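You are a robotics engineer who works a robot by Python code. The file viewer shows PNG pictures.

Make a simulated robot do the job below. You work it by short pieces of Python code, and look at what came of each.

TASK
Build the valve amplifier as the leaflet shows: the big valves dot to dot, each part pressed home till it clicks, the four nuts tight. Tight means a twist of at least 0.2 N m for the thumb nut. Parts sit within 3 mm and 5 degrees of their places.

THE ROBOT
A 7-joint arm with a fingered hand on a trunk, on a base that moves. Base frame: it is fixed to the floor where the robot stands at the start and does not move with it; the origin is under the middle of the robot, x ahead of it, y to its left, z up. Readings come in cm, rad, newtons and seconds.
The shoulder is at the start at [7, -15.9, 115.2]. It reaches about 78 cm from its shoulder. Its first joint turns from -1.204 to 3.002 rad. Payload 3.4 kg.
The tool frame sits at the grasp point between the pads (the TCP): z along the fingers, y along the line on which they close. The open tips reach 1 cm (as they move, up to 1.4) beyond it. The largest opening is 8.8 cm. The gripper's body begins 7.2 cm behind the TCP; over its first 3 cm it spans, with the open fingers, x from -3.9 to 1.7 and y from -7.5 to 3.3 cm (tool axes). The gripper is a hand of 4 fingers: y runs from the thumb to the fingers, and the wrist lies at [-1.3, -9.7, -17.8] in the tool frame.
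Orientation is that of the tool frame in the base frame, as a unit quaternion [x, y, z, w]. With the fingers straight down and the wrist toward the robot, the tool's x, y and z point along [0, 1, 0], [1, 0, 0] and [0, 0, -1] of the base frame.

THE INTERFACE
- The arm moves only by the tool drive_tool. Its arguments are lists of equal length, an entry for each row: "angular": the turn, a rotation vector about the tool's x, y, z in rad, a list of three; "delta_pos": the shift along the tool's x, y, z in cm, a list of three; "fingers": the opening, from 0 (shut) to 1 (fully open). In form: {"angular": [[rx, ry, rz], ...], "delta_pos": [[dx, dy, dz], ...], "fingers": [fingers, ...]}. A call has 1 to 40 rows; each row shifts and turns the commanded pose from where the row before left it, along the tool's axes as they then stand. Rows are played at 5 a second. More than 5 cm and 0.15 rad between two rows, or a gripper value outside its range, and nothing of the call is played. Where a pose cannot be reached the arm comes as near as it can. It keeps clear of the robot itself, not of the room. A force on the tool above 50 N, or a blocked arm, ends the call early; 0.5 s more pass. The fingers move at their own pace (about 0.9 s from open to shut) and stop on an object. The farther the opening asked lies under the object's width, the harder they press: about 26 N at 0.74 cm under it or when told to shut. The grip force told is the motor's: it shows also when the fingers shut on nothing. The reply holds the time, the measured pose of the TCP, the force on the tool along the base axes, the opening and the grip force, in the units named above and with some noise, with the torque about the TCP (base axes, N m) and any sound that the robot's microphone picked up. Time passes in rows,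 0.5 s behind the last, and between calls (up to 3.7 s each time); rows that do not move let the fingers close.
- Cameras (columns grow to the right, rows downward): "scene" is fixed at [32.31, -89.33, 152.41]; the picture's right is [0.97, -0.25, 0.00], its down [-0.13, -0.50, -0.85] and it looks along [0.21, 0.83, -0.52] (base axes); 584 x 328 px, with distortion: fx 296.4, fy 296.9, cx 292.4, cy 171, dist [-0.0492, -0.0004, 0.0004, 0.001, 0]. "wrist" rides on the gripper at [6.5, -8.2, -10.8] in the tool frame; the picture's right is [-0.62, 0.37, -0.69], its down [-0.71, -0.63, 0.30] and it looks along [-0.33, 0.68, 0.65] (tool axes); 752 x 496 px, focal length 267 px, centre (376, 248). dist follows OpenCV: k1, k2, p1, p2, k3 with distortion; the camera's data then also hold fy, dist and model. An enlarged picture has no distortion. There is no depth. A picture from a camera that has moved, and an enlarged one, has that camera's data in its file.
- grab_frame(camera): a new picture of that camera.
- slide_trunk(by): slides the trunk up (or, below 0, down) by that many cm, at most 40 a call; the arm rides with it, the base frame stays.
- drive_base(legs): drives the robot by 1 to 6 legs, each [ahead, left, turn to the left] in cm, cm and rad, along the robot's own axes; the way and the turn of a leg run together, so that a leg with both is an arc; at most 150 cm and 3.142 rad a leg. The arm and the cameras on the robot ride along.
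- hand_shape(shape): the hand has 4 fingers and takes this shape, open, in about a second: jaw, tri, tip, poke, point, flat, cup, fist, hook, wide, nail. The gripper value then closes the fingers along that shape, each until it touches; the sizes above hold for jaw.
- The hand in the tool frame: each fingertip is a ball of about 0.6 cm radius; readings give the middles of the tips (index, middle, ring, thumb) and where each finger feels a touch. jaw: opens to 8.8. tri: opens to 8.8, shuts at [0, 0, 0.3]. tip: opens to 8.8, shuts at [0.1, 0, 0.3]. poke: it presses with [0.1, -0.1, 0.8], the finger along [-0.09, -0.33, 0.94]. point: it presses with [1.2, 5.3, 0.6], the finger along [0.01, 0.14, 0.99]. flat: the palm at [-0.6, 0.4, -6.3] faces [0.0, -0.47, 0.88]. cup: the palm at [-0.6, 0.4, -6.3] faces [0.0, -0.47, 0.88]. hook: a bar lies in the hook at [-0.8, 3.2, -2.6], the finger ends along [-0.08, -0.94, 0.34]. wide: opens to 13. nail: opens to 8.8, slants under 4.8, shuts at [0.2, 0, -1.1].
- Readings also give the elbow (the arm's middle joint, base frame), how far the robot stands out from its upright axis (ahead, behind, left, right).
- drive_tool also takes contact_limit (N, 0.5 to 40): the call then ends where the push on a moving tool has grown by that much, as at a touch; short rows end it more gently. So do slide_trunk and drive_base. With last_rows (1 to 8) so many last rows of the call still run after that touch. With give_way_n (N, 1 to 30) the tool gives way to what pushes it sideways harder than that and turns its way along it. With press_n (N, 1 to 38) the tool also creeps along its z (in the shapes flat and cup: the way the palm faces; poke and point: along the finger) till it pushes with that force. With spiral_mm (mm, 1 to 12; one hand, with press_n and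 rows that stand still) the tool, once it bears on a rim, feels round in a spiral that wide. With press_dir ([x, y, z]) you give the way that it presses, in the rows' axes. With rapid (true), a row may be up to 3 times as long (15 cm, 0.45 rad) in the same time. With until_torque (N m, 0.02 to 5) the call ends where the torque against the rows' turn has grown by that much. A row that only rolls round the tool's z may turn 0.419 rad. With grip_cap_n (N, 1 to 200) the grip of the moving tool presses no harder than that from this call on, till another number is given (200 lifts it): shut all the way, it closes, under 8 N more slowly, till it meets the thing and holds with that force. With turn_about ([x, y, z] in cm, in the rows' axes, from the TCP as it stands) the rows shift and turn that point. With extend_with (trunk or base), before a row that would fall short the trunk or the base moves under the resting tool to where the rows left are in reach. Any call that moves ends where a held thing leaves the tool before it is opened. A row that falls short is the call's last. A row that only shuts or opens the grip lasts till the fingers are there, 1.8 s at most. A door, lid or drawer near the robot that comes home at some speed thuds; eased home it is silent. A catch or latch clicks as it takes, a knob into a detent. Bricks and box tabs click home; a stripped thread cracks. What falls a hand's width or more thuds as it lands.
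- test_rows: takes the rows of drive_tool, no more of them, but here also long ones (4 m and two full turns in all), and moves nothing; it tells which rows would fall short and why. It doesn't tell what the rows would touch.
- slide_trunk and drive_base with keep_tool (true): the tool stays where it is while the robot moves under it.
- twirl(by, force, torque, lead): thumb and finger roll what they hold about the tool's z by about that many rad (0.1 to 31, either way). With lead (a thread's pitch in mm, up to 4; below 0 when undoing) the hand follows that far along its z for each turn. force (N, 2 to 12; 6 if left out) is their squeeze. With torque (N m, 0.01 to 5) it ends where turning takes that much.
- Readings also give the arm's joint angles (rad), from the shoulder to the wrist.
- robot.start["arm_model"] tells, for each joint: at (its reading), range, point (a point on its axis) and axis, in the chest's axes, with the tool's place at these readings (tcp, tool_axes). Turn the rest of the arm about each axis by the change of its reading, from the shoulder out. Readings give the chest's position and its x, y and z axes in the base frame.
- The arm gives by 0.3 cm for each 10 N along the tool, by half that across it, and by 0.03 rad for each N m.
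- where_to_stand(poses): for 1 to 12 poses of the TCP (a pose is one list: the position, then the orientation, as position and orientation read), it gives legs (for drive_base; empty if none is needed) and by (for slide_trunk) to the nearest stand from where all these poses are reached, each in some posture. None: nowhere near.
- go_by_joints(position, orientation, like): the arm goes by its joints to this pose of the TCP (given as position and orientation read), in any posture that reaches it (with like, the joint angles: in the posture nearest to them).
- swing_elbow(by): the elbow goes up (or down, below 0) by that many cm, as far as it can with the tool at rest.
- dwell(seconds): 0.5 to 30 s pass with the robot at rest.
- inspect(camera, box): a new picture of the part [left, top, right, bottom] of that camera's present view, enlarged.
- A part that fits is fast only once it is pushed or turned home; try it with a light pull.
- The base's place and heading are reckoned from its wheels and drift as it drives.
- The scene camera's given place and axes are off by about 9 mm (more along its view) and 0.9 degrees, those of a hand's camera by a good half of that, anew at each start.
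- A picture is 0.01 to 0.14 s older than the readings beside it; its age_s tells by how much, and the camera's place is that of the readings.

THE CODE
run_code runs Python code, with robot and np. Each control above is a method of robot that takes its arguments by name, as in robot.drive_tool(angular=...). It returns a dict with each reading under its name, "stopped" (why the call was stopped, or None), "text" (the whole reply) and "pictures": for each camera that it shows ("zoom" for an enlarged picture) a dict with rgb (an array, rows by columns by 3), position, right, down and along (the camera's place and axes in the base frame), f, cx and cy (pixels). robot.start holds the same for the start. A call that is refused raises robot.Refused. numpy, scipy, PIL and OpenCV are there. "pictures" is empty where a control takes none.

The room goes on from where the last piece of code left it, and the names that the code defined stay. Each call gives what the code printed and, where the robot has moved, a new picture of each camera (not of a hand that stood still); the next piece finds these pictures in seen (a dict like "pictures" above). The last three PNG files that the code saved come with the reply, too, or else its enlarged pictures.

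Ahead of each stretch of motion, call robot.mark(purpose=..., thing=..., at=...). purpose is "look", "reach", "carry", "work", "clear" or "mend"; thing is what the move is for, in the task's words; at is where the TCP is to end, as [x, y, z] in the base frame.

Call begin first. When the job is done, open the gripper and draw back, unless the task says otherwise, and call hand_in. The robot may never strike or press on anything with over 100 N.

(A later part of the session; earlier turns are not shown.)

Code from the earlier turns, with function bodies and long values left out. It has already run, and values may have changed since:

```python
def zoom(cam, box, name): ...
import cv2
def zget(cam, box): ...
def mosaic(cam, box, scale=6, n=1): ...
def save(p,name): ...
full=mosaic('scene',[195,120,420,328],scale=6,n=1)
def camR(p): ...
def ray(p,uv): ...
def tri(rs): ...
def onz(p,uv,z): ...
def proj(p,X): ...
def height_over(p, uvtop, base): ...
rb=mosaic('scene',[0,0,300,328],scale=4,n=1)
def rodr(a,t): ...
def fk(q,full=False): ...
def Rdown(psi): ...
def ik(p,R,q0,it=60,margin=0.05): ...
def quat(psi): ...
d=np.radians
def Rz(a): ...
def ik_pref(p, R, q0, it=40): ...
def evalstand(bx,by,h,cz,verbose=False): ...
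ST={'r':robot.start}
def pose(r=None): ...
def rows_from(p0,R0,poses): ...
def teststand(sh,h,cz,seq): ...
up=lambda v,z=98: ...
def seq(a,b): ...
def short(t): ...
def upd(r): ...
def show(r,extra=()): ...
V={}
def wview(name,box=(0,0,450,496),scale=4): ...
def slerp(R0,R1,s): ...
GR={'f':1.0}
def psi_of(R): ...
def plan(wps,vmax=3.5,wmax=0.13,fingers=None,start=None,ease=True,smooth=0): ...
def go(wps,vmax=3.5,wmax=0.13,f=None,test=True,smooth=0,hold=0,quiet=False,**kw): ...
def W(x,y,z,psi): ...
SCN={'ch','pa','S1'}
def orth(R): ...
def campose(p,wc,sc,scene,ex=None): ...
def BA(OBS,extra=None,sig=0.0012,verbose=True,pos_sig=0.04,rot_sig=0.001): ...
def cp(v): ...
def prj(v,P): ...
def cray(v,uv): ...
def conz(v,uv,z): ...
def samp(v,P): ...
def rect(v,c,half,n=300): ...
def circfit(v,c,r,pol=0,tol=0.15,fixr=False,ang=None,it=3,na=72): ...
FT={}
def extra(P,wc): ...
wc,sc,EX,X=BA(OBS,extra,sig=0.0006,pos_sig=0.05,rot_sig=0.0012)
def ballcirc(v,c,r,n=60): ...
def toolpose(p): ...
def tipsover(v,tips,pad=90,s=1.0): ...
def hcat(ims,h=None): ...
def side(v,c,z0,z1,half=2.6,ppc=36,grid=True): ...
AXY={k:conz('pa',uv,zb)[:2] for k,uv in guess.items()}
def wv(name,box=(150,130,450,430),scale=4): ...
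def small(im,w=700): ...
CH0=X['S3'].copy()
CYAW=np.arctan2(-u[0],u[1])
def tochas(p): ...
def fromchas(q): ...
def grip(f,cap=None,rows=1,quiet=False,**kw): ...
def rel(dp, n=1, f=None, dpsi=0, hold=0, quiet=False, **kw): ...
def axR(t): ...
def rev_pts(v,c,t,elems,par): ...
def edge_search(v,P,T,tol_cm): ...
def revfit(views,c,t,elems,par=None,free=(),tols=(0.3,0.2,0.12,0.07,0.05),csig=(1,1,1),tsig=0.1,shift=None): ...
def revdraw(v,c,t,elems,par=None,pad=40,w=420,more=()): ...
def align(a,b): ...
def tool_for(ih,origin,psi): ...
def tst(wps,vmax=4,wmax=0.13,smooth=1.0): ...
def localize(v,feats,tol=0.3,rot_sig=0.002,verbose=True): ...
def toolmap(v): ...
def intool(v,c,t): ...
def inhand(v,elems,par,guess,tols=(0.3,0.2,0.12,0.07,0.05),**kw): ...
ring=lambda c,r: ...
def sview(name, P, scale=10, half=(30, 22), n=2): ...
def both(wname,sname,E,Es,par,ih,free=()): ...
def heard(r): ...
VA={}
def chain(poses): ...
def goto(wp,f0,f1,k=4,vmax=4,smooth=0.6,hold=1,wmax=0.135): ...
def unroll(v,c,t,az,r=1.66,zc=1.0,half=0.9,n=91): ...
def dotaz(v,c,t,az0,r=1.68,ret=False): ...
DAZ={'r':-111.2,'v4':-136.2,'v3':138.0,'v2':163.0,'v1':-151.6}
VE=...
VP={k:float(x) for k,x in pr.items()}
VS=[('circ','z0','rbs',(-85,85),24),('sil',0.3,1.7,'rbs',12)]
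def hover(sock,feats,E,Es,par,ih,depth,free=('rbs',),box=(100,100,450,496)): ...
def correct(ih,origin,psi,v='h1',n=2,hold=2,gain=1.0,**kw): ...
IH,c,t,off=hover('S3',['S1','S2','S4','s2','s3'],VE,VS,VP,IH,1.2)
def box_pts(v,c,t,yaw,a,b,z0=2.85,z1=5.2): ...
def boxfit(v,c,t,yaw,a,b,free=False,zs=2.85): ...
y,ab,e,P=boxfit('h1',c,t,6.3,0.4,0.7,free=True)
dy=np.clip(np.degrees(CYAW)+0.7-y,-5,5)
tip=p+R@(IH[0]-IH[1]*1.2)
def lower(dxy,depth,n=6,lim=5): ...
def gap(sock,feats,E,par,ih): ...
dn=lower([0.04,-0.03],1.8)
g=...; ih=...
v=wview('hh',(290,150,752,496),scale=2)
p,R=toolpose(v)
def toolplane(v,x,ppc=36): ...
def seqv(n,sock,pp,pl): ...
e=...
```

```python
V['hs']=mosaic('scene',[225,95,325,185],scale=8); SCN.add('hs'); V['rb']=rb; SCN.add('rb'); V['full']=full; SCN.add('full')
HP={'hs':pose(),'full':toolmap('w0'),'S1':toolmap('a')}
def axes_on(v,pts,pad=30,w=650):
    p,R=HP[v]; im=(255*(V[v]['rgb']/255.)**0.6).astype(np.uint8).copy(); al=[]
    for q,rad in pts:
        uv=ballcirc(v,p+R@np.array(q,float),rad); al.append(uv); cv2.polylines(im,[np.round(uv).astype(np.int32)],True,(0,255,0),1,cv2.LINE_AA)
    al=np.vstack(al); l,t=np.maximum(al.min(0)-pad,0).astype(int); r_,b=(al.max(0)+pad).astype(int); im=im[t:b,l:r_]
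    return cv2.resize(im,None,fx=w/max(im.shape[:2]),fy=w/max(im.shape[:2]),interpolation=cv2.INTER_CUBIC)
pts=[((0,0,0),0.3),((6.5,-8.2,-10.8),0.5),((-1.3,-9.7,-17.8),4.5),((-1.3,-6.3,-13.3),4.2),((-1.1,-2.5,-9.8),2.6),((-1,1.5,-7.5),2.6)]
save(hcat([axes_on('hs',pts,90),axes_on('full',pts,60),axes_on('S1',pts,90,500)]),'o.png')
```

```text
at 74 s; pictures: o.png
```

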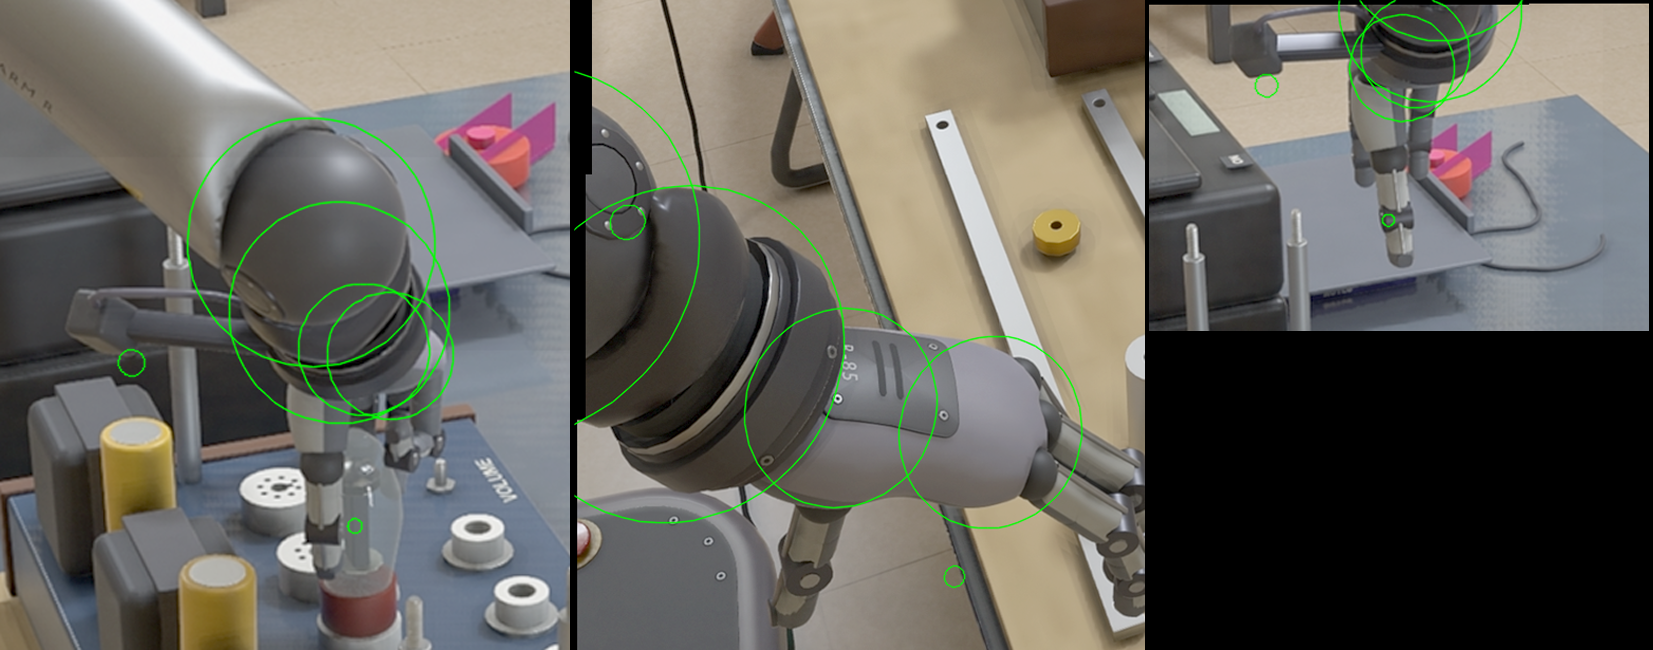

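```python
def seg(a,b,r,n=4): return [(*(np.array(a,float)+(np.array(b,float)-np.array(a,float))*s),r) for s in np.linspace(0,1,n)]
def handballs(yt=2.0,shape='tri',tips=True):
    B=[(-1.3,-9.7,-17.8,3.8),(-1.3,-7.5,-15,3.5),(7.3,-9.8,-12.3,2.3)]+seg((6,-9,-12.8),(2,-7,-13),1.1)
    for c0 in ((-1.3,-5.3,-12.0),(-1.3,-6.2,-13.2)):
        for a in np.linspace(0,2*np.pi,14,endpoint=False): B.append((*(np.array(c0)+3.0*(np.cos(a)*np.array([1,0,0])+np.sin(a)*np.array([0,0.8,-0.6]))),0.8))
    for x in (-2.4,-1.0,0.3): B+=seg((x,-3.5,-10),(x,1.5,-7.8),1.5,4)+[(x,2.7,-6.9,1.1)]
    B+=[(0,-2.8,-7,1.9)]
    k=yt-2.0
    B+=seg((0,-3.7-0.25*k,-5),(0,-3.0-0.72*k,-2),0.9,3)+seg((0,-3.0-0.72*k,-2),(0,-yt-0.15,0.2),0.7,3)
    fx={'tri':(0.72,-0.75),'jaw':(0.5,-0.9,-2.3),'tip':(0.2,),'nail':(0.3,)}[shape]
    for x in fx:
        pip=(x*1.2,3.85+0.45*k,-3.0-0.1*k);dip=(x,2.96+0.78*k,-1.1-0.2*k)
        B+=seg((x*1.2,2.8,-6.6),pip,0.72,4)+seg(pip,dip,0.7,3)+seg(dip,(x,yt,0.3),0.62,3)
    for x in {'tri':(-2.4,),'jaw':(),'tip':(-1.0,-2.4),'nail':(-1.0,-2.4)}[shape]:
        B+=seg((x-0.3,2.6,-6.6),(x-0.1,2.4,-3.0),0.72,4)+seg((x-0.1,2.4,-3.0),(x+0.2,0.2,-3.0),0.7,3)+[(x+0.3,-0.55,-4.5,0.6)]
    return np.array(B)
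OBST={}
def cyl(name,p,r,zt): OBST[name]=('c',p[0],p[1],r,zt)
def boxo(name,cx,cy,hx,hy,zt): OBST[name]=('b',cx,cy,hx,hy,zt)
for n in ('pFL','pFR','pNL','pNR'): cyl(n,X[n],0.32,94.0); cyl(n+'b',X[n],0.62,91.95)
boxo('deck',0,0,11.8,18.6,81.9)
for i,y in enumerate((-12.2,0,12.2)): boxo('tr%d'%i,-7.9,y,3.2,3.15,87.7)
cyl('cap_a',X['C1'],1.5,90.05);cyl('cap_b',X['C2'],1.5,90.05)
cyl('r',X['S3'],1.45,91.2);cyl('r_b',X['S3'],2.0,89.0)
for n in ('v1','v2','v3','v4'): cyl(n,VA[n],1.5,84.8)
for n in ('t1','t2','t3'): cyl(n,AXY[n],1.05,81.2)
for n in ('can1','can2','can3'): cyl(n,X[n],1.5,81.4)
lb=[conz('full',(1013,688),73.7),conz('full',(713,358),73.7)]; print('leaflet foot',lb, tri([cray('full',(1266,289)),cray('d',(1999,569))])[0])
def clear(P,yt=2.0,shape='tri',skip=(),top=2):
    p,R=P; B=handballs(yt,shape); Q=B[:,:3]@R.T+p; out=[]
    for n,o in OBST.items():
        if n in skip or n.split('_')[0] in skip: continue
        if o[0]=='c': dh=np.hypot(Q[:,0]-o[1],Q[:,1]-o[2])-o[3]; dz=Q[:,2]-o[4]
        else:
            q=(Q-CH0)@Rz(CYAW); ex=np.abs(q[:,0]-o[1])-o[3]; ey=np.abs(q[:,1]-o[2])-o[4]; dh=np.hypot(np.maximum(ex,0),np.maximum(ey,0))+np.minimum(np.maximum(ex,ey),0); dz=Q[:,2]-o[5]
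        dist=np.hypot(np.maximum(dh,0),np.maximum(dz,0))+np.minimum(np.maximum(dh,dz),0)-B[:,3]; out.append((round(float(dist.min()),1),n))
    # leaflet: plane leaning back from its foot line
    e=lb[1]-lb[0]; L=np.linalg.norm(e); e/=L; nh=np.array([-e[1],e[0],0]); nrm=nh*np.cos(d(22))+np.array([0,0,np.sin(d(22))])
    s=(Q-lb[0])@e; dist=np.hypot(np.maximum((Q-lb[0])@nrm,0),np.maximum(np.maximum(-s,s-L),0))-B[:,3]; out.append((round(float(dist.min()),1),'leaflet'))
    return sorted(out)[:top]
def clr_down(x,y,z,psi,yt,skip=(),shape='tri',h=9):
    return min(clear(W(x,y,z+dz,psi),yt,shape,skip,1)[0] for dz in np.arange(0,h,1.5))
for n,pss in (('v1',range(-165,130,15)),('v2',range(60,135,15)),('v3',range(45,135,15)),('v4',range(-150,-40,15))):
    print(n,[(ps,)+clr_down(*VA[n][:2],82.3,ps,2.9,(n,)) for ps in pss])
sv=dict(OBST)
for s in ('S1','S2','S4','S5'): cyl('v'+s,X[s],1.5,90.9)
for s in ('S1','S2','S4','S5'): print(s,[(ps,)+clr_down(*X[s][:2],88.3,ps,2.7,('v'+s,)) for ps in range(-99,112,15)])
OBST.clear();OBST.update(sv)
```

```text
leaflet foot [array([ 78.29 , -12.455,  73.7  ]), array([70.636, 29.153, 73.7  ])] [ 92.078 -10.085  99.663]
v1 [(-165, 3.0, 'pNRb'), (-150, 2.4, 'pNR'), (-135, 0.9, 'pNR'), (-120, -0.3, 'pNR'), (-105, -0.8, 'pNR'), (-90, -0.6, 'pNR'), (-75, -0.7, 'pNR'), (-60, 0.3, 'pNL'), (-45, 0.3, 'pNL'), (-30, 1.2, 'pNL'), (-15, 0.1, 'pNL'), (0, 0.0, 'pNL'), (15, 2.0, 'pNL'), (30, 3.0, 'can3'), (45, 2.9, 'deck'), (60, 2.5, 'deck'), (75, 1.9, 'v2'), (90, 1.5, 'v2'), (105, 1.4, 'v2'), (120, 1.8, 'v2')]
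v2 [(60, 1.9, 'v1'), (75, 1.2, 'v1'), (90, 1.0, 'v1'), (105, 1.0, 'v1'), (120, 1.1, 'v1')]
v3 [(45, 3.0, 'v2'), (60, 1.9, 'v2'), (75, 1.2, 'v2'), (90, 1.0, 'v2'), (105, 1.0, 'v2'), (120, 1.1, 'v2')]
v4 [(-150, 10.5, 'can2'), (-135, 10.1, 'can2'), (-120, 9.3, 'v3'), (-105, 8.8, 'v3'), (-90, 8.7, 'v3'), (-75, 8.7, 'v3'), (-60, 7.9, 'v3'), (-45, 7.6, 'v3')]
S1 [(-99, -0.1, 'vS2'), (-84, 0.0, 'vS2'), (-69, -0.1, 'vS2'), (-54, 0.3, 'vS2'), (-39, 0.5, 'vS2'), (-24, 0.7, 'vS2'), (-9, 1.3, 'tr2'), (6, 1.2, 'tr2'), (21, 1.3, 'tr2'), (36, 0.9, 'pFRb'), (51, 0.4, 'pFRb'), (66, 0.6, 'pFRb'), (81, 0.4, 'pFRb'), (96, 0.2, 'vS2'), (111, 0.3, 'pFLb')]
S2 [(-99, -0.3, 'r'), (-84, -0.1, 'r'), (-69, -0.3, 'r'), (-54, 0.2, 'r'), (-39, 0.5, 'r'), (-24, 0.7, 'r'), (-9, 1.3, 'r'), (6, 1.7, 'r'), (21, 1.9, 'r'), (36, 2.0, 'tr1'), (51, 1.3, 'vS1'), (66, 0.4, 'vS1'), (81, -0.1, 'vS1'), (96, 0.0, 'vS1'), (111, -0.1, 'vS1')]
S4 [(-99, -0.1, 'vS5'), (-84, 0.0, 'vS5'), (-69, -0.1, 'vS5'), (-54, 0.3, 'vS5'), (-39, 0.5, 'vS5'), (-24, 0.7, 'vS5'), (-9, 1.3, 'vS5'), (6, 1.7, 'vS5'), (21, 1.9, 'vS5'), (36, 1.9, 'r_b'), (51, 1.1, 'r_b'), (66, 0.3, 'r'), (81, -0.3, 'r'), (96, -0.1, 'r'), (111, -0.3, 'r')]
S5 [(-99, 0.2, 'pNLb'), (-84, 0.2, 'vS4'), (-69, 0.4, 'pNRb'), (-54, 0.5, 'pNRb'), (-39, 0.3, 'pNRb'), (-24, 0.7, 'pNRb'), (-9, 1.1, 'pNRb'), (6, 1.2, 'pNRb'), (21, 1.3, 'tr0'), (36, 1.6, 'pNLb'), (51, 0.9, 'pNLb'), (66, 0.3, 'vS4'), (81, -0.1, 'vS4'), (96, 0.0, 'vS4'), (111, -0.1, 'vS4')]
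at 74 s; pictures: none, as the robot has not moved
```

```python
KP=dict(VP)
pars=[]
for n,vs in (('v2',['c','d','e']),('v3',['c','d','e','f']),('v1',['c','d'])):
    c,t,pr,q=revfit(vs,VA[n],[0,0],VE,VP,free=tuple(k for k in VP if k!='rbs'),csig=(0.1,0.1,0.001),tsig=0.001,tols=(0.25,0.15,0.1,0.07,0.05)); print(n,c-VA[n],{k:round(float(x),3) for k,x in pr.items()},q); VA[n]=c; pars.append(pr)
KP={k:float(np.median([p_[k] for p_ in pars])) for k in VP}
n='v2'; pp=120; c=VA[n]
robot.mark(purpose='reach',thing='first black big valve',at=[c[0],c[1],82.3])
wp=[W(54.24,23.05,94,61.4),W(57,12,98.5,75),W(60,1,98,100),W(c[0],c[1],91.5,pp),W(c[0],c[1],87,pp)]
print([clear(P,3.3) for P in plan(wp,4,0.135,smooth=0.5)[::2]])
r=goto(wp,0.62,0.53,smooth=0.5,hold=2)
v=wview('q',(100,60,450,496)); save(small(v,600),'o.png')
```

```text
v2 [ 0.006 -0.     0.   ] {'z0': 0.017, 'rb': 1.64, 'zg': 1.979, 'rg': 1.643, 'zs': 2.579, 'rs': 1.172, 'zk': 6.985, 'rk': 1.187, 'rbs': 1.62} (0.0118, 0.78)
v3 [ 0.009 -0.003  0.   ] {'z0': -0.015, 'rb': 1.635, 'zg': 1.855, 'rg': 1.443, 'zs': 2.613, 'rs': 1.174, 'zk': 6.506, 'rk': 1.159, 'rbs': 1.62} (0.0089, 0.85)
v1 [0.022 0.001 0.   ] {'z0': -0.01, 'rb': 1.641, 'zg': 1.984, 'rg': 1.642, 'zs': 2.56, 'rs': 1.168, 'zk': 6.918, 'rk': 1.178, 'rbs': 1.62} (0.0096, 0.83)
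[[(0.2, 'r'), (0.5, 'r_b')], [(2.8, 'r'), (4.9, 'r_b')], [(5.9, 'pNL'), (6.1, 'pNR')], [(3.9, 'pNR'), (5.4, 'pNL')], [(3.1, 'pNR'), (5.0, 'pNRb')], [(6.1, 'pNR'), (6.5, 'pNRb')], [(3.6, 'v2'), (4.0, 'v1')]]
t 77.7 p [61.86 -8.61 87.18] psi 120.02 tilt [ 0.251 -0.051] F [0.1, -0.6, -0.3] T [0.0, 0.02, 0.02] w 4.64 g 0.1 stop None
    mean force [0.07, -0.09, 0.1]
    joints allow a turn about the tool's z of [4.712, -0.175]
    joint angles [2.346, 1.248, -1.58, 1.22, 1.171, -1.628, -2.951]
    elbow [48.47, 0.68, 119.5]
at 78 s; pictures: scene, wrist, o.png
```

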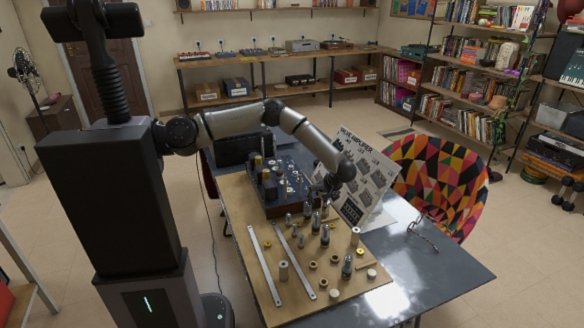

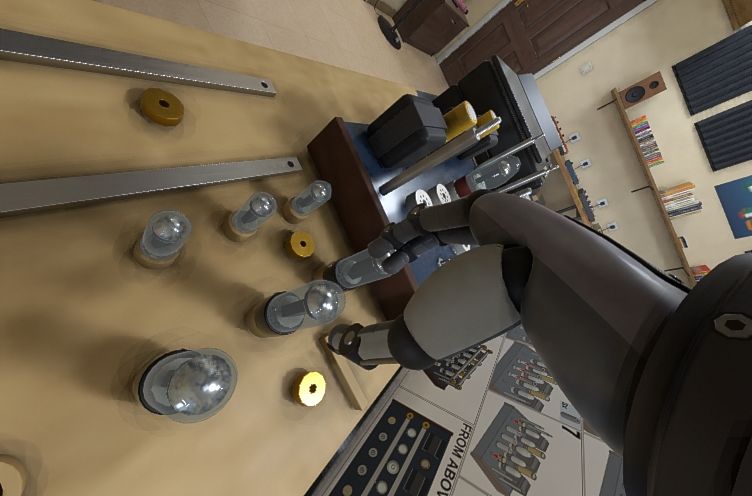

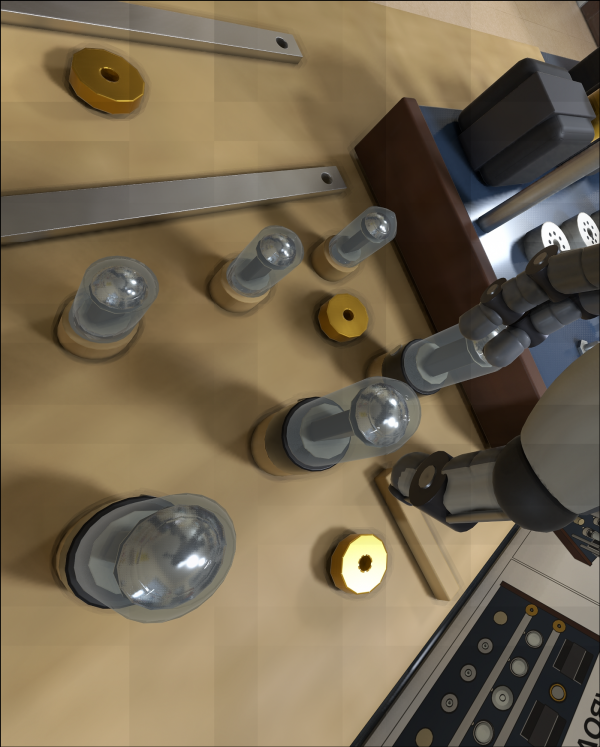

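```python
KP.update(z0=0.0,rb=1.64,zg=1.87,rg=1.45,zs=2.6,rs=1.172,zk=6.5,rk=1.16)
X['barA_f']=conz('S1',(261,826),75.36); FT['barA_f']=(0.405,1); X['barA_f']=circfit('S1',X['barA_f'],0.39,1)[0]
localize('q',['n1','n2','n3','barB_f'])
p,R=toolmap('q'); c=VA[n]
r=rel([c[0]-p[0],c[1]-p[1],82.3-p[2]],n=4,hold=2)
v=wview('p2',(100,100,450,496)); localize('p2',['n2','n3','barB_f'],verbose=False); p,R=toolmap('p2')
c2,t,pr,q=revfit(['p2','q'],VA[n],[0,0],VE,KP,free=('zg','rg','zs','rs','zk','rk'),csig=(0.1,0.1,0.001),tsig=0.001,tols=(0.15,0.1,0.07,0.05)); print('rel',c2-p,c2-VA[n],{k:round(float(x),3) for k,x in pr.items()},q)
y,ab,e,P=boxfit('p2',c2,t,DAZ[n],0.4,0.75,free=True,zs=pr['zs']); print(y,ab,e)
save(revdraw('p2',c2,t,VE,pr,pad=60,w=600,more=[P]),'o.png')
```

```text
n1 [-0.156  0.051] r 0.335 e 0.003
   n2 [-0.154  0.033] r 0.336 e 0.003
   n3 [-0.124  0.049] r 0.400 e 0.005
   barB_f [-0.162  0.038] r 0.386 e 0.007
loc q [ 0.142 -0.053  0.027] [ 0.001 -0.055 -0.001] res mm 0.06339199348346491 3
t 79.1 p [61.46 -8.69 82.27] psi 120.02 tilt [ 0.251 -0.051] F [0.2, 0.5, 0.5] T [0.02, 0.0, -0.01] w 4.64 g 0.0 stop None
    mean force [0.06, 0.49, -0.16]
    joints allow a turn about the tool's z of [4.712, -0.175]
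loc p2 [ 0.012 -0.069  0.041] [-0.002  0.013  0.009] res mm 0.02442147936843948 2
rel [-0.021  0.17  -5.93 ] [-0.009  0.024  0.   ] {'z0': 0.0, 'rb': 1.64, 'zg': 1.869, 'rg': 1.451, 'zs': 2.574, 'rs': 1.178, 'zk': 6.572, 'rk': 1.174, 'rbs': 1.62} (0.0089, 0.89)
163.3830033883047 [ 0.385  0.816 -0.    -0.05 ] 0.004443410312918089
at 79 s; pictures: scene, wrist, o.png
```

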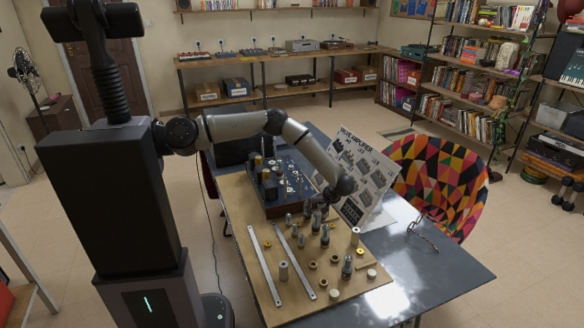

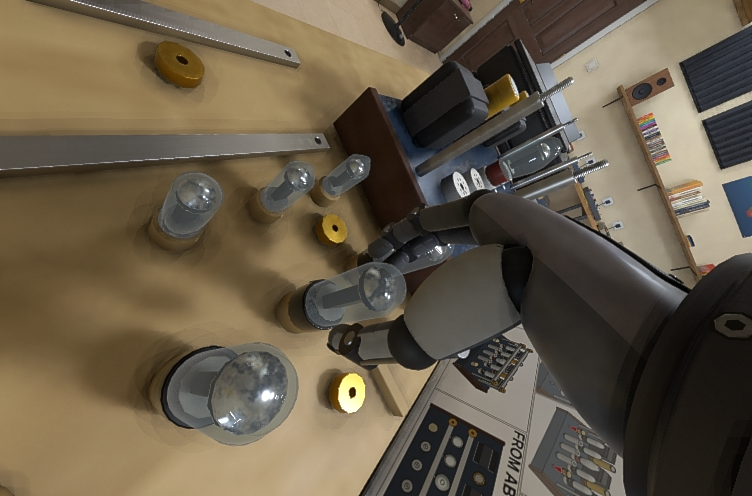

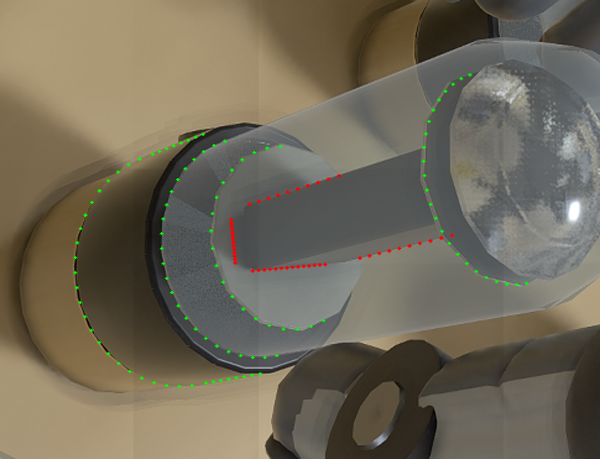

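```python
KP={k:float(x) for k,x in pr.items()}
def grab(dxy,cap):
    p,R=pose(); dl=[float(x) for x in R.T@np.array([dxy[0],dxy[1],0])]
    r=upd(robot.drive_tool(angular=[[0,0,0]]*2,delta_pos=[dl,[0,0,0]],fingers=[float(GR['f']),0.],grip_cap_n=cap)); GR['f']=0; show(r,['fingertips']); return r
def carry_valve(n,sock,ih0,drel):
    robot.mark(purpose='carry',thing='black big valve',at=[float(X[sock][0]),float(X[sock][1]),88.4])
    p,R=pose(); pp=psi_of(R); pl=(np.degrees(CYAW)-drel+180)%360-180
    r=rel([0,0,2.6],n=3,quiet=True)
    tgt=tool_for(ih0,X[sock]+[0,0,2.3],pl); s=X[sock]
    y1=min(-2.0,max(p[1]+6,-8)); 
    wp=[W(p[0],p[1],92,pp+(pl-pp)*0.1),W(61,y1,103.3,pp+(pl-pp)*0.42),W(58,9,103.3,pp+(pl-pp)*0.72),(tgt[0]+[0,0,8.5],tgt[1]),tgt]
    r=goto(wp,0,0,smooth=0.6,hold=3); print(r['fingertips']); return pl
p,R=toolmap('p2'); drel=DAZ[n]-psi_of(R); ih0=(np.array([-0.03,-0.05,(R.T@(c2-p))[2]]),np.array([0,0,-1.]))
r=grab([-0.02,0.13],18)
psi=carry_valve(n,'S4',ih0,drel)
IH,c,t,off=hover('S4',['S5','s2','s3',('S4',(30,180)),'D5'] if 'D5' in X else ['S5','s2','s3',('S4',(30,180))],VE,VS,KP,ih0,1.2,box=(60,60,450,496))
y,ab,e,P=boxfit('h1',c,t,6.3,0.385,0.816,free=True,zs=KP['zs']); print('yaw',y,ab,e)
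```

```text
t 80.8 p [61.59 -8.59 82.18] psi 120.02 tilt [ 0.251 -0.051] F [-0.3, -0.4, -0.1] T [0.01, 0.02, 0.01] w 2.26 g 12.8 stop None
    touch [[0.5, 1.16, 0.31], [-0.6, 1.28, 0.24], None, [-0.11, -1.55, 0.16]]
    joints allow a turn about the tool's z of [4.712, -0.175]
    fingertips [[0.67, 1.52, 0.23], [-0.68, 1.67, 0.34], [-2.11, -0.61, -4.89], [-0.06, -1.92, 0.15]]
t 88.1 p [55.04 16.82 90.53] psi -36.10 tilt [-0.409 -0.208] F [-0.5, 0.3, 0.5] T [-0.01, -0.02, 0.01] w 2.1 g 17.7 stop None
    mean force [0.26, 0.11, -0.64]
    touch [[0.5, 1.18, 0.31], [-0.67, 1.29, 0.34], None, [-0.13, -1.51, 0.18]]
    joints allow a turn about the tool's z of [2.618, -3.142]
    joint angles [1.511, -0.279, -1.407, 2.016, 1.403, -0.848, 0.501]
    elbow [17.98, 26.17, 112.85]
[[0.74, 1.33, 0.36], [-0.8, 1.72, 0.31], [-2.07, -0.3, -5.5], [-0.07, -1.89, 0.15]]
loc h1 [-0.033 -0.017 -0.073] [0.007 0.03  0.017] res mm 0.06069262698699502 3
inhand [-0.28   0.056  5.794] tilt deg [ 1.258 -0.793] (0.0074, 0.92) world tilt [0.566 1.557]
  wrist only tip [-0.146 -0.08   1.256]
inhand [-0.299  0.069  5.851] tilt deg [ 1.169 -0.554] (0.0091, 0.82) world tilt [0.707 1.344] {'rbs': 1.565}
  tip off [-0.151 -0.1    1.199] psi -36.15451402846324
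yaw 7.260031265653874 [0.391 0.726 0.002 0.   ] 0.00198616702466983
at 88 s; pictures: scene, wrist, o.png
```

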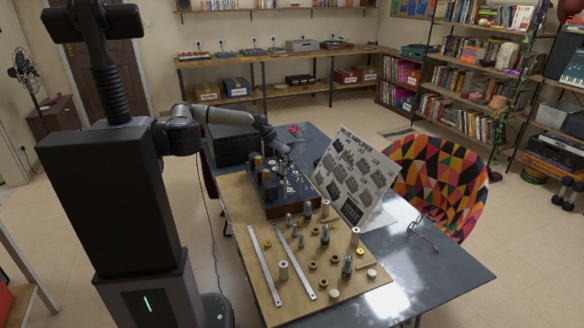

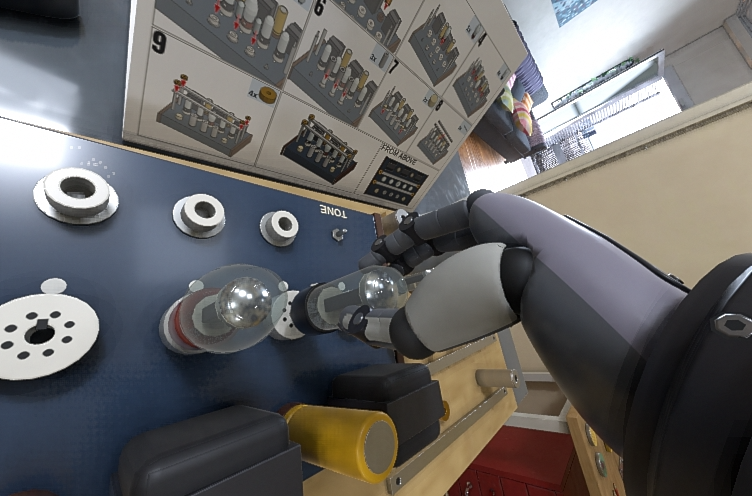

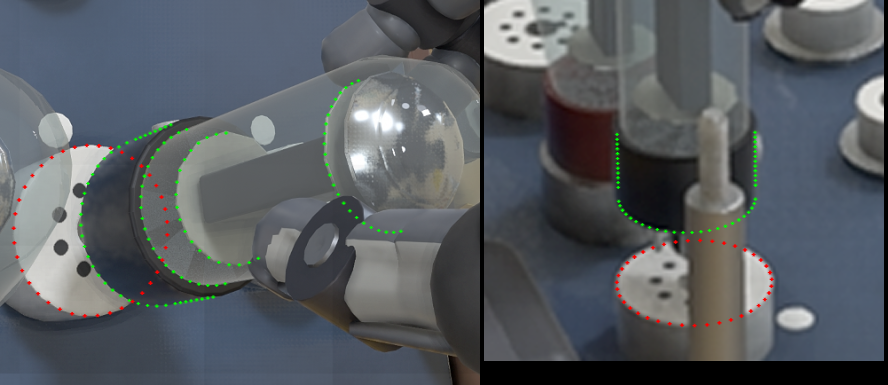

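```python
def insert(sock,feats,E,par,ih,psi,z_pre,depth,maxoff=0.14,what='',press=20,box=(60,60,450,496),enter=0.8):
    r=correct(ih,X[sock]+[0,0,z_pre],psi)
    for k in range(2):
        v=wview('h1',box); localize('h1',feats,verbose=False)
        ih1,c,t=inhand('h1',E,par,ih)
        p,R=toolmap('h1'); tipa=p+R@(ih[0]-ih[1]*depth); tipb=c-axR(t)[:,2]*depth
        off=(tipa+tipb)/2-X[sock]; print('off',tipa-X[sock],tipb-X[sock])
        if np.hypot(*off[:2])<maxoff or k==1: break
        rel([-0.85*off[0],-0.85*off[1],0],n=1,hold=2)
    if np.hypot(*off[:2])>maxoff*1.3: print('not aligned'); return None
    robot.mark(purpose='work',thing='press '+what+' home',at=[float(x) for x in pose()[0]-[0,0,off[2]+depth]])
    need=off[2]+depth
    dn=lower(-0.8*off[:2],need+0.25); print('down',dn,'of',need)
    if heard(ST['r']): return True
    if need-dn<enter:
        r=grip(0,rows=9,press_n=press); return bool(heard(r))
    return False
ok=insert('S4',['s1','s2','s3','S2',('S4',(60,150))],VE,KP,IH,psi-0.5,1.75,1.2,what='the black valve'); print(ok)
ih,g=gap('S4',['s2','s3'],VE,KP,IH)
```

```text
t 89.3 p [55.24 16.68 90.15] psi -37.27 tilt [0.466 1.382] F [0.6, 0.4, -0.4] T [0.01, -0.01, 0.02] w 2.02 g 17.6 stop None
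    mean force [-0.3, 0.03, -0.49]
    touch [[0.65, 1.18, 0.22], [-0.65, 1.26, 0.2], None, [-0.14, -1.49, 0.18]]
    joints allow a turn about the tool's z of [2.618, -3.142]
loc h1 [ 0.06  -0.049  0.123] [ 0.039 -0.083 -0.082] res mm 0.22058639423791968 5
inhand [-0.137  0.001  5.799] tilt deg [-0.089 -0.261] (0.0061, 0.95) world tilt [-0.655 -1.327]
off [ 0.082 -0.258  0.577] [ 0.137 -0.064  0.634]
t 90.0 p [55.04 16.89 90.04] psi -37.27 tilt [0.363 1.331] F [0.3, -0.2, -0.8] T [0.01, -0.05, 0.0] w 2.02 g 18.0 stop None
    mean force [0.23, 0.14, -0.04]
    touch [[0.58, 1.2, 0.32], [-0.68, 1.32, 0.28], None, [-0.11, -1.52, 0.16]]
    joints allow a turn about the tool's z of [2.618, -3.142]
loc h1 [-0.026 -0.     0.076] [ 0.057 -0.046 -0.017] res mm 0.23450552239454353 5
inhand [-0.138  0.002  5.811] tilt deg [-0.137 -0.137] (0.0076, 0.93) world tilt [-0.603 -1.392]
off [ 0.014 -0.133  0.54 ] [0.068 0.061 0.584]
t 92.0 p [55.02 16.84 88.46] psi -37.27 tilt [0.466 1.382] F [2.8, 1.0, -0.2] T [-0.03, -0.04, 0.01] w 2.02 g 17.7 stop stopped in row 6: the force on the tool changed by as much as was asked; the commanded pose now lies on the row's line, as far along as the tool got
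    touch [[0.54, 1.21, 0.28], [-0.65, 1.37, 0.32], None, [-0.09, -1.47, 0.13]]
    joints allow a turn about the tool's z of [2.618, -3.142]
    heard snap
    stopped in row 6 the force on the tool changed by as much as was asked; the commanded pose now lies on the row's line, as far along as the tool got
down 1.5800000000000125 of 1.7616916225718853
True
loc h2 [-0.029 -0.013 -0.029] [ 0.003  0.008 -0.008] res mm 0.011623773240132312 2
inhand [-0.316  0.097  5.804] tilt deg [ 1.636 -0.87 ] (0.0093, 0.89) world tilt [-0.122  0.527]
origin over seat [ 0.011 -0.029  0.162]
at 92 s; pictures: scene, wrist, o.png
```

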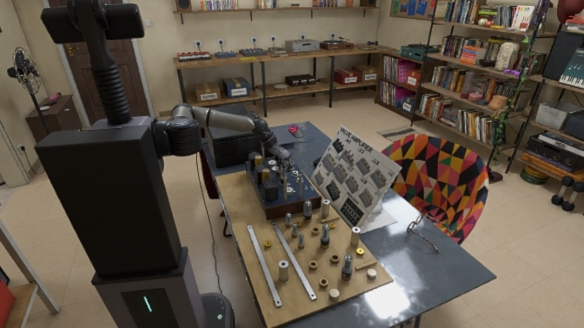

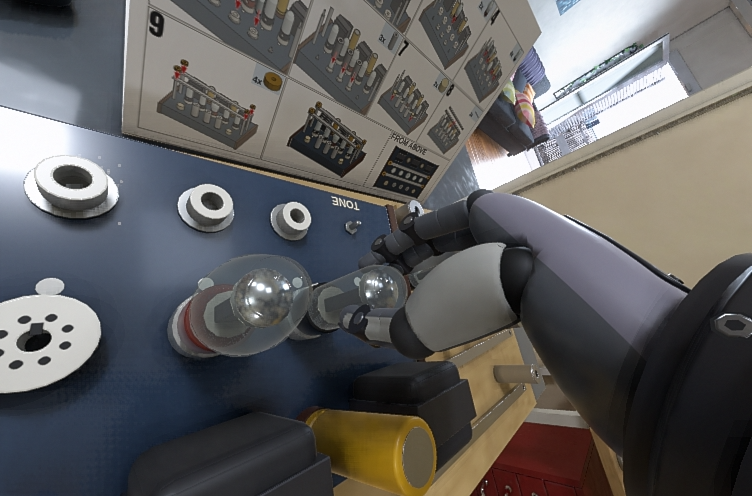

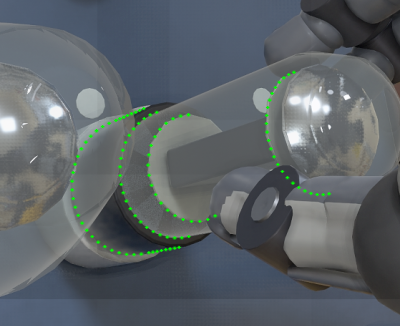

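```python
r=grip(0,rows=5,press_n=14)
fz=r['contact_force'][2]
def release(f,what,fz):
    robot.mark(purpose='clear',thing=what,at=[float(x) for x in pose()[0]+[0,0,6]])
    p,R=pose(); up_=[float(x) for x in R.T@np.array([0,0,max(0.0,fz)*0.045])]
    r=upd(robot.drive_tool(angular=[[0,0,0]]*2,delta_pos=[up_,[0,0,0]],fingers=[0.,float(f)])); GR['f']=f; show(r); return r
r=release(0.5,'black big valve',fz)
ih,g=gap('S4',['s2','s3'],VE,KP,IH)
del OBST['v2']; cyl('vS4',X['S4'],1.5,90.9)
```

```text
t 93.2 p [54.98 16.8  88.3 ] psi -37.13 tilt [1.08  1.433] F [3.4, 2.1, 13.4] T [-0.02, -0.04, 0.05] w 2.04 g 17.8 stop None
    mean force [3.76, 2.4, 9.09]
    touch [[0.62, 1.24, 0.36], [-0.73, 1.28, 0.33], None, [0.0, -1.51, 0.2]]
    joints allow a turn about the tool's z of [2.618, -3.142]
    fingertips [[0.76, 1.44, 0.28], [-0.8, 1.72, 0.31], [-2.07, -0.3, -5.5], [0.03, -1.82, 0.21]]
t 94.7 p [54.99 16.88 88.17] psi -37.27 tilt [0.363 1.331] F [-0.3, -0.3, 0.0] T [-0.01, 0.0, 0.02] w 4.38 g 0.0 stop None
    joints allow a turn about the tool's z of [2.618, -3.142]
loc h2 [ 0.082 -0.049 -0.11 ] [ 0.009 -0.002  0.001] res mm 0.048139593380424076 2
inhand [-0.199  0.23   5.723] tilt deg [ 1.651 -0.942] (0.008, 0.9) world tilt [-0.161  0.57 ]
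origin over seat [ 0.009 -0.043  0.131]
at 95 s; pictures: scene, wrist, o.png
```

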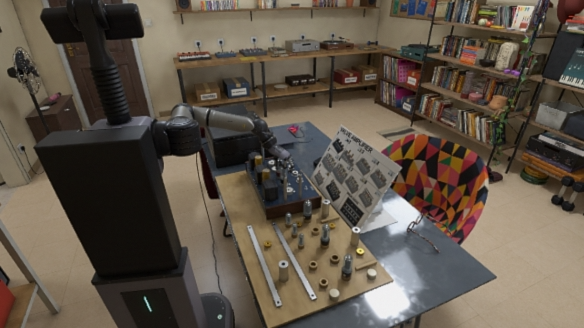

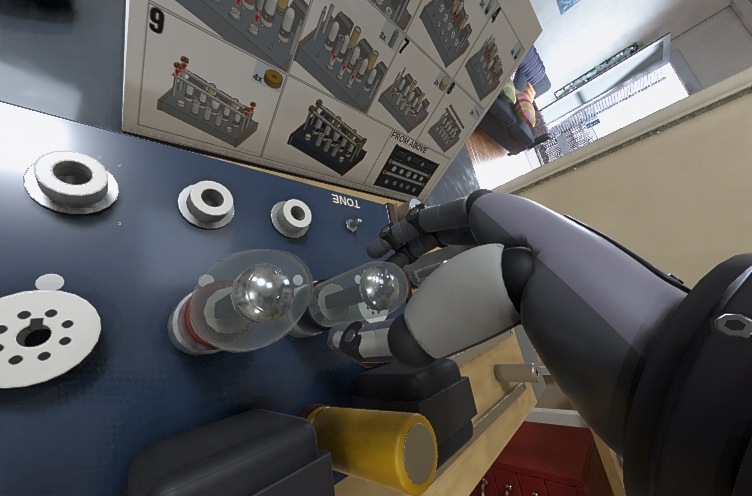

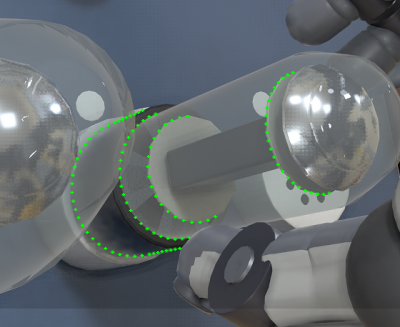

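```python
def reach_valve(n,pp,feats,feats2,lift=94.5,thing='black big valve'):
    c=VA[n]; p,R=pose(); p0=psi_of(R)
    robot.mark(purpose='reach',thing=thing,at=[float(c[0]),float(c[1]),82.3])
    ym=max(c[1]+5,-8) if c[1]<-5 else c[1]
    wp=[(p+[0,0,lift-p[2]],R),W(58,max(10,min(p[1]-6,14)),99,p0+(pp-p0)*0.25),W(61,min(ym,0),98.5,p0+(pp-p0)*0.65),W(c[0],c[1],92,pp),W(c[0],c[1],87,pp)]
    print('clear',min(clear(P,2.9,top=1)[0] for P in plan(wp,4,0.135,smooth=0.5)[2:]))
    r=goto(wp,GR['f'],0.53,smooth=0.5,hold=2)
    v=wview('q',(60,60,450,496)); localize('q',feats,verbose=False)
    c1,t,pr,q=revfit(['q'],c,[0,0],VE,KP,csig=(1,1,0.001),tsig=0.001,tols=(0.25,0.15,0.1,0.07,0.05)); print('seen',c1-c,q)
    p,R=toolmap('q'); assert np.linalg.norm(c1-c)<0.35
    r=rel([c1[0]-p[0],c1[1]-p[1],82.3-p[2]],n=4,hold=2)
    v=wview('p2',(100,100,450,496)); localize('p2',feats2,verbose=False); p,R=toolmap('p2')
    c2,t,pr,q=revfit(['p2'],c1,[0,0],VE,KP,csig=(1,1,0.001),tsig=0.001,tols=(0.2,0.15,0.1,0.07,0.05)); print('rel',c2-p,q)
    save(revdraw('p2',c2,t,VE,pr,pad=60,w=400),'o.png')
    return c2-p,DAZ[n]-psi_of(R),(np.array([-0.12,0,(R.T@(c2-p))[2]-0.05]),np.array([0,0,-1.]))
n='v3'
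o,drel,ih0=reach_valve(n,115,['n1','n2','n3','barB_f','can1'],['n1','n2','n3','barB_f'])
```

```text
clear (1.8, 'v3')
t 100.7 p [ 62.61 -16.03  87.2 ] psi 114.82 tilt [-0.161  0.199] F [-0.5, 0.4, 0.6] T [0.0, 0.02, -0.04] w 4.61 g 0.0 stop None
    mean force [-0.04, 0.14, -0.45]
    joints allow a turn about the tool's z of [4.363, -0.175]
    joint angles [2.328, 1.482, -1.799, 0.979, 1.353, -1.81, -2.922]
    elbow [48.72, -4.56, 115.33]
loc q [ 0.147 -0.075  0.054] [-0.021 -0.029 -0.058] res mm 0.06346290921122517 3
seen [-0.009  0.015 -0.   ] (0.0062, 0.94)
t 102.0 p [ 62.83 -15.69  82.13] psi 114.82 tilt [-0.161  0.199] F [0.2, -0.3, -0.9] T [-0.05, 0.02, -0.02] w 4.61 g 0.1 stop None
    mean force [0.21, -0.16, -0.41]
    joints allow a turn about the tool's z of [4.363, -0.175]
loc p2 [-0.022 -0.025  0.005] [ 0.009  0.044 -0.021] res mm 0.04855994734039993 2
rel [-0.119 -0.223 -5.861] (0.0069, 0.96)
at 102 s; pictures: scene, wrist, o.png
```

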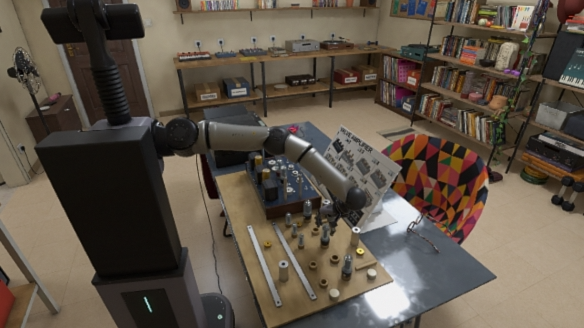

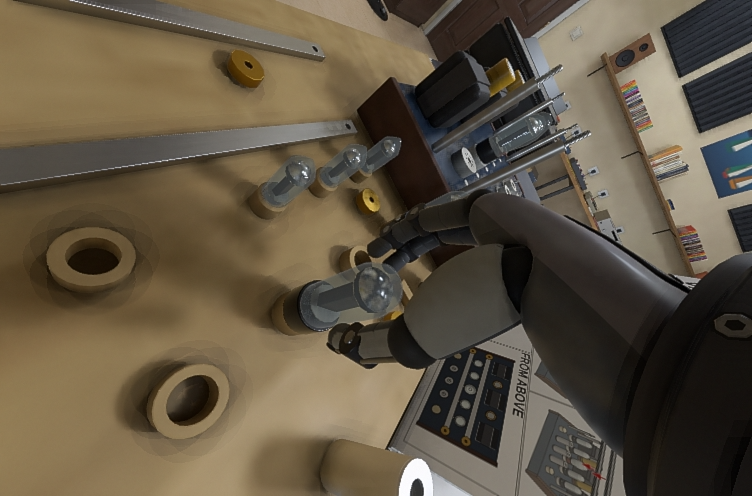

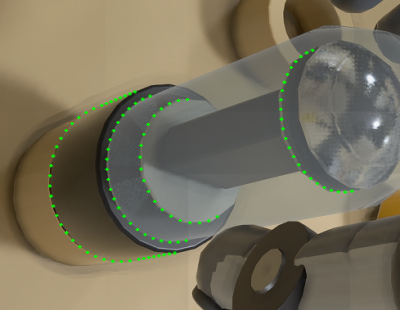

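```python
r=grab([o[0]*0.9,o[1]*0.9],18)
psi=carry_valve(n,'S2',ih0,drel)
F2=['S1','s1','s2','D1',('S2',(60,200))]
IH,c,t,off=hover('S2',F2,VE,VS,KP,ih0,1.2,box=(60,60,450,496))
y,ab,e,P=boxfit('h1',c,t,6.3,0.385,0.8,free=True,zs=KP['zs']); print('yaw',y,ab,e)
```

```text
t 104.2 p [ 62.95 -16.09  82.1 ] psi 114.82 tilt [-0.161  0.199] F [0.1, 0.3, 0.6] T [-0.02, 0.03, 0.02] w 2.0 g 12.4 stop None
    touch [[0.56, 1.2, 0.38], [-0.6, 1.34, 0.36], None, [-0.16, -1.6, 0.22]]
    joints allow a turn about the tool's z of [4.363, -0.175]
    fingertips [[0.68, 1.56, 0.4], [-0.69, 1.58, 0.34], [-2.06, -0.63, -5.11], [0.01, -1.84, 0.35]]
t 110.9 p [53.54 29.06 90.46] psi -16.51 tilt [ 0.137 -0.184] F [0.2, 0.0, 0.1] T [0.0, 0.0, -0.01] w 1.83 g 17.9 stop None
    mean force [0.03, 0.1, -0.55]
    touch [[0.62, 1.28, 0.43], [-0.6, 1.21, 0.34], None, [0.0, -1.55, 0.2]]
    joints allow a turn about the tool's z of [2.269, -3.491]
    joint angles [1.484, -0.377, -1.447, 1.792, 1.401, -0.838, 0.478]
    elbow [15.14, 26.0, 112.19]
[[0.83, 1.41, 0.32], [-0.74, 1.54, 0.27], [-2.17, -0.38, -5.46], [-0.1, -1.85, 0.19]]
loc h1 [-0.001 -0.011  0.046] [ 0.015 -0.012  0.039] res mm 0.12224237649013624 5
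inhand [-0.108 -0.035  5.749] tilt deg [ 1.109 -0.095] (0.0071, 0.94) world tilt [0.108 1.181]
  wrist only tip [-0.14  -0.018  1.   ]
inhand [-0.089 -0.054  5.682] tilt deg [ 1.208 -0.357] (0.0087, 0.79) world tilt [-0.115  1.35 ] {'rbs': 1.658}
  tip off [-0.148  0.002  1.067] psi -16.50639559747998
yaw 9.640479878165138 [ 0.409  0.683 -0.032  0.048] 0.0023130368586792337
at 111 s; pictures: scene, wrist, o.png
```

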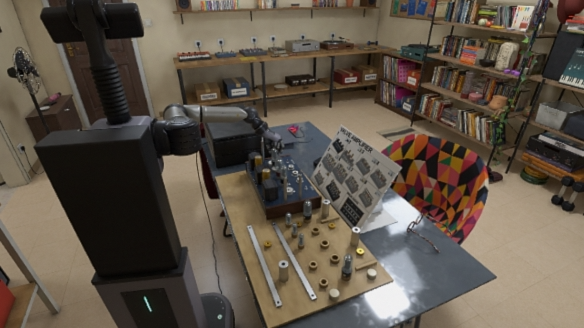

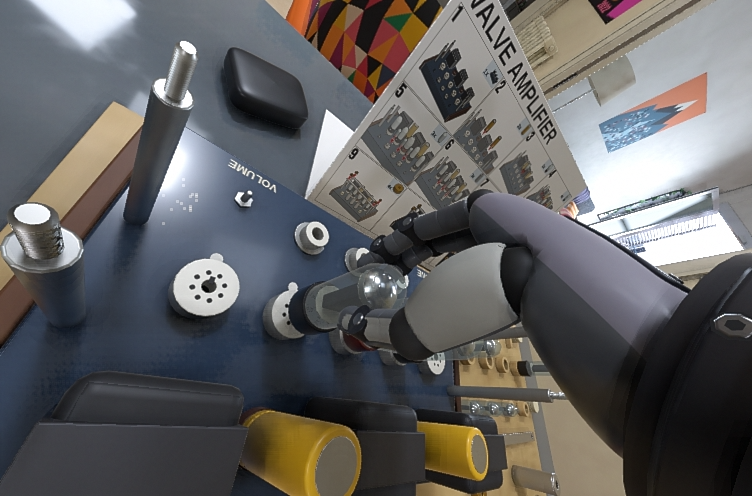

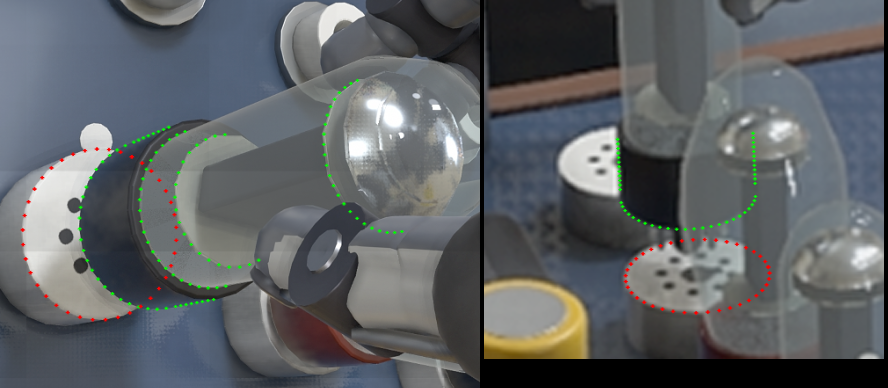

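```python
p,R=toolmap('p2'); y0,ab,e,P=boxfit('p2',p+o,[0,0],DAZ[n],0.385,0.8,free=True,zs=KP['zs']); print('before',y0-DAZ[n],ab,e)
def half(ih,depth,g=0.5):
    # same tip, half the tilt: so that only half of the tilt is corrected
    tip=ih[0]-ih[1]*depth; a=ih[1]*g+np.array([0,0,-1.])*(1-g); a/=np.linalg.norm(a); return (tip+a*depth,a)
dy=np.clip(6.3-(y-np.clip(y0-DAZ[n],-2,2)),-3,3)*0.8; print('dy',dy)
def seat_valve(sock,feats,ih,psi):
    ok=insert(sock,feats,VE,KP,half(ih,1.2),psi,1.7,1.2,what='the black valve'); print('snap',ok)
    if not ok: return False
    if ST['r']['contact_force'][2]<10: grip(0,rows=4,press_n=14)
    release(0.5,'black big valve',ST['r']['contact_force'][2])
    gap(sock,feats,VE,KP,ih); cyl('v'+sock,X[sock],1.5,90.9); return True
if seat_valve('S2',['S1','s1','D1'],IH,psi_of(toolmap('h1')[1])+dy): del OBST[n]
```

```text
before 1.2002913033674076 [ 0.37   0.791 -0.007 -0.053] 0.0023314957380034694
dy -1.7121508598381845
t 111.8 p [53.47 29.02 89.8 ] psi -18.80 tilt [0.146 0.387] F [0.3, 0.5, -0.2] T [0.04, -0.02, 0.0] w 1.83 g 18.3 stop None
    mean force [0.22, -0.1, -0.28]
    touch [[0.61, 1.2, 0.34], [-0.56, 1.35, 0.27], None, [-0.07, -1.62, 0.21]]
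    joints allow a turn about the tool's z of [2.269, -3.491]
loc h1 [ 0.005 -0.044 -0.056] [0.001 0.006 0.041] res mm 0.04203389250730304 3
inhand [-0.099 -0.044  5.723] tilt deg [ 1.094 -0.239] (0.007, 0.94) world tilt [-0.066  0.754]
off [-0.091  0.011  0.442] [-0.085  0.001  0.402]
t 113.7 p [53.67 28.92 88.3 ] psi -18.81 tilt [0.239 0.453] F [0.5, -0.5, 0.6] T [0.04, -0.06, 0.0] w 1.89 g 18.8 stop stopped in row 6: the force on the tool changed by as much as was asked; the commanded pose now lies on the row's line, as far along as the tool got
    touch [[0.53, 1.18, 0.43], [-0.73, 1.26, 0.33], None, [0.01, -1.52, 0.18]]
    joints allow a turn about the tool's z of [2.269, -3.491]
    heard snap
    stopped in row 6 the force on the tool changed by as much as was asked; the commanded pose now lies on the row's line, as far along as the tool got
down 1.5 of 1.6219975482716478
snap True
t 114.9 p [53.72 29.01 88.25] psi -18.55 tilt [0.517 0.654] F [2.4, -1.3, 12.0] T [0.04, -0.02, -0.05] w 1.89 g 18.6 stop None
    mean force [1.71, -0.36, 8.47]
    touch [[0.67, 1.22, 0.35], [-0.58, 1.3, 0.28], None, [0.01, -1.52, 0.25]]
    joints allow a turn about the tool's z of [2.269, -3.491]
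    fingertips [[0.76, 1.49, 0.42], [-0.76, 1.56, 0.27], [-2.17, -0.38, -5.46], [-0.1, -1.85, 0.19]]
t 116.4 p [53.67 28.93 87.97] psi -18.71 tilt [0.146 0.386] F [-0.9, 0.2, -0.7] T [-0.01, 0.0, 0.0] w 4.48 g 0.0 stop None
    joints allow a turn about the tool's z of [2.269, -3.491]
loc h2 [-0.009 -0.054  0.025] [-0.003 -0.011  0.005] res mm 0.06208277392326401 3
inhand [-0.094  0.084  5.379] tilt deg [ 0.825 -0.296] (0.0059, 0.9) world tilt [-0.067  0.536]
origin over seat [ 0.054 -0.064  0.085]
at 116 s; pictures: scene, wrist, o.png
```

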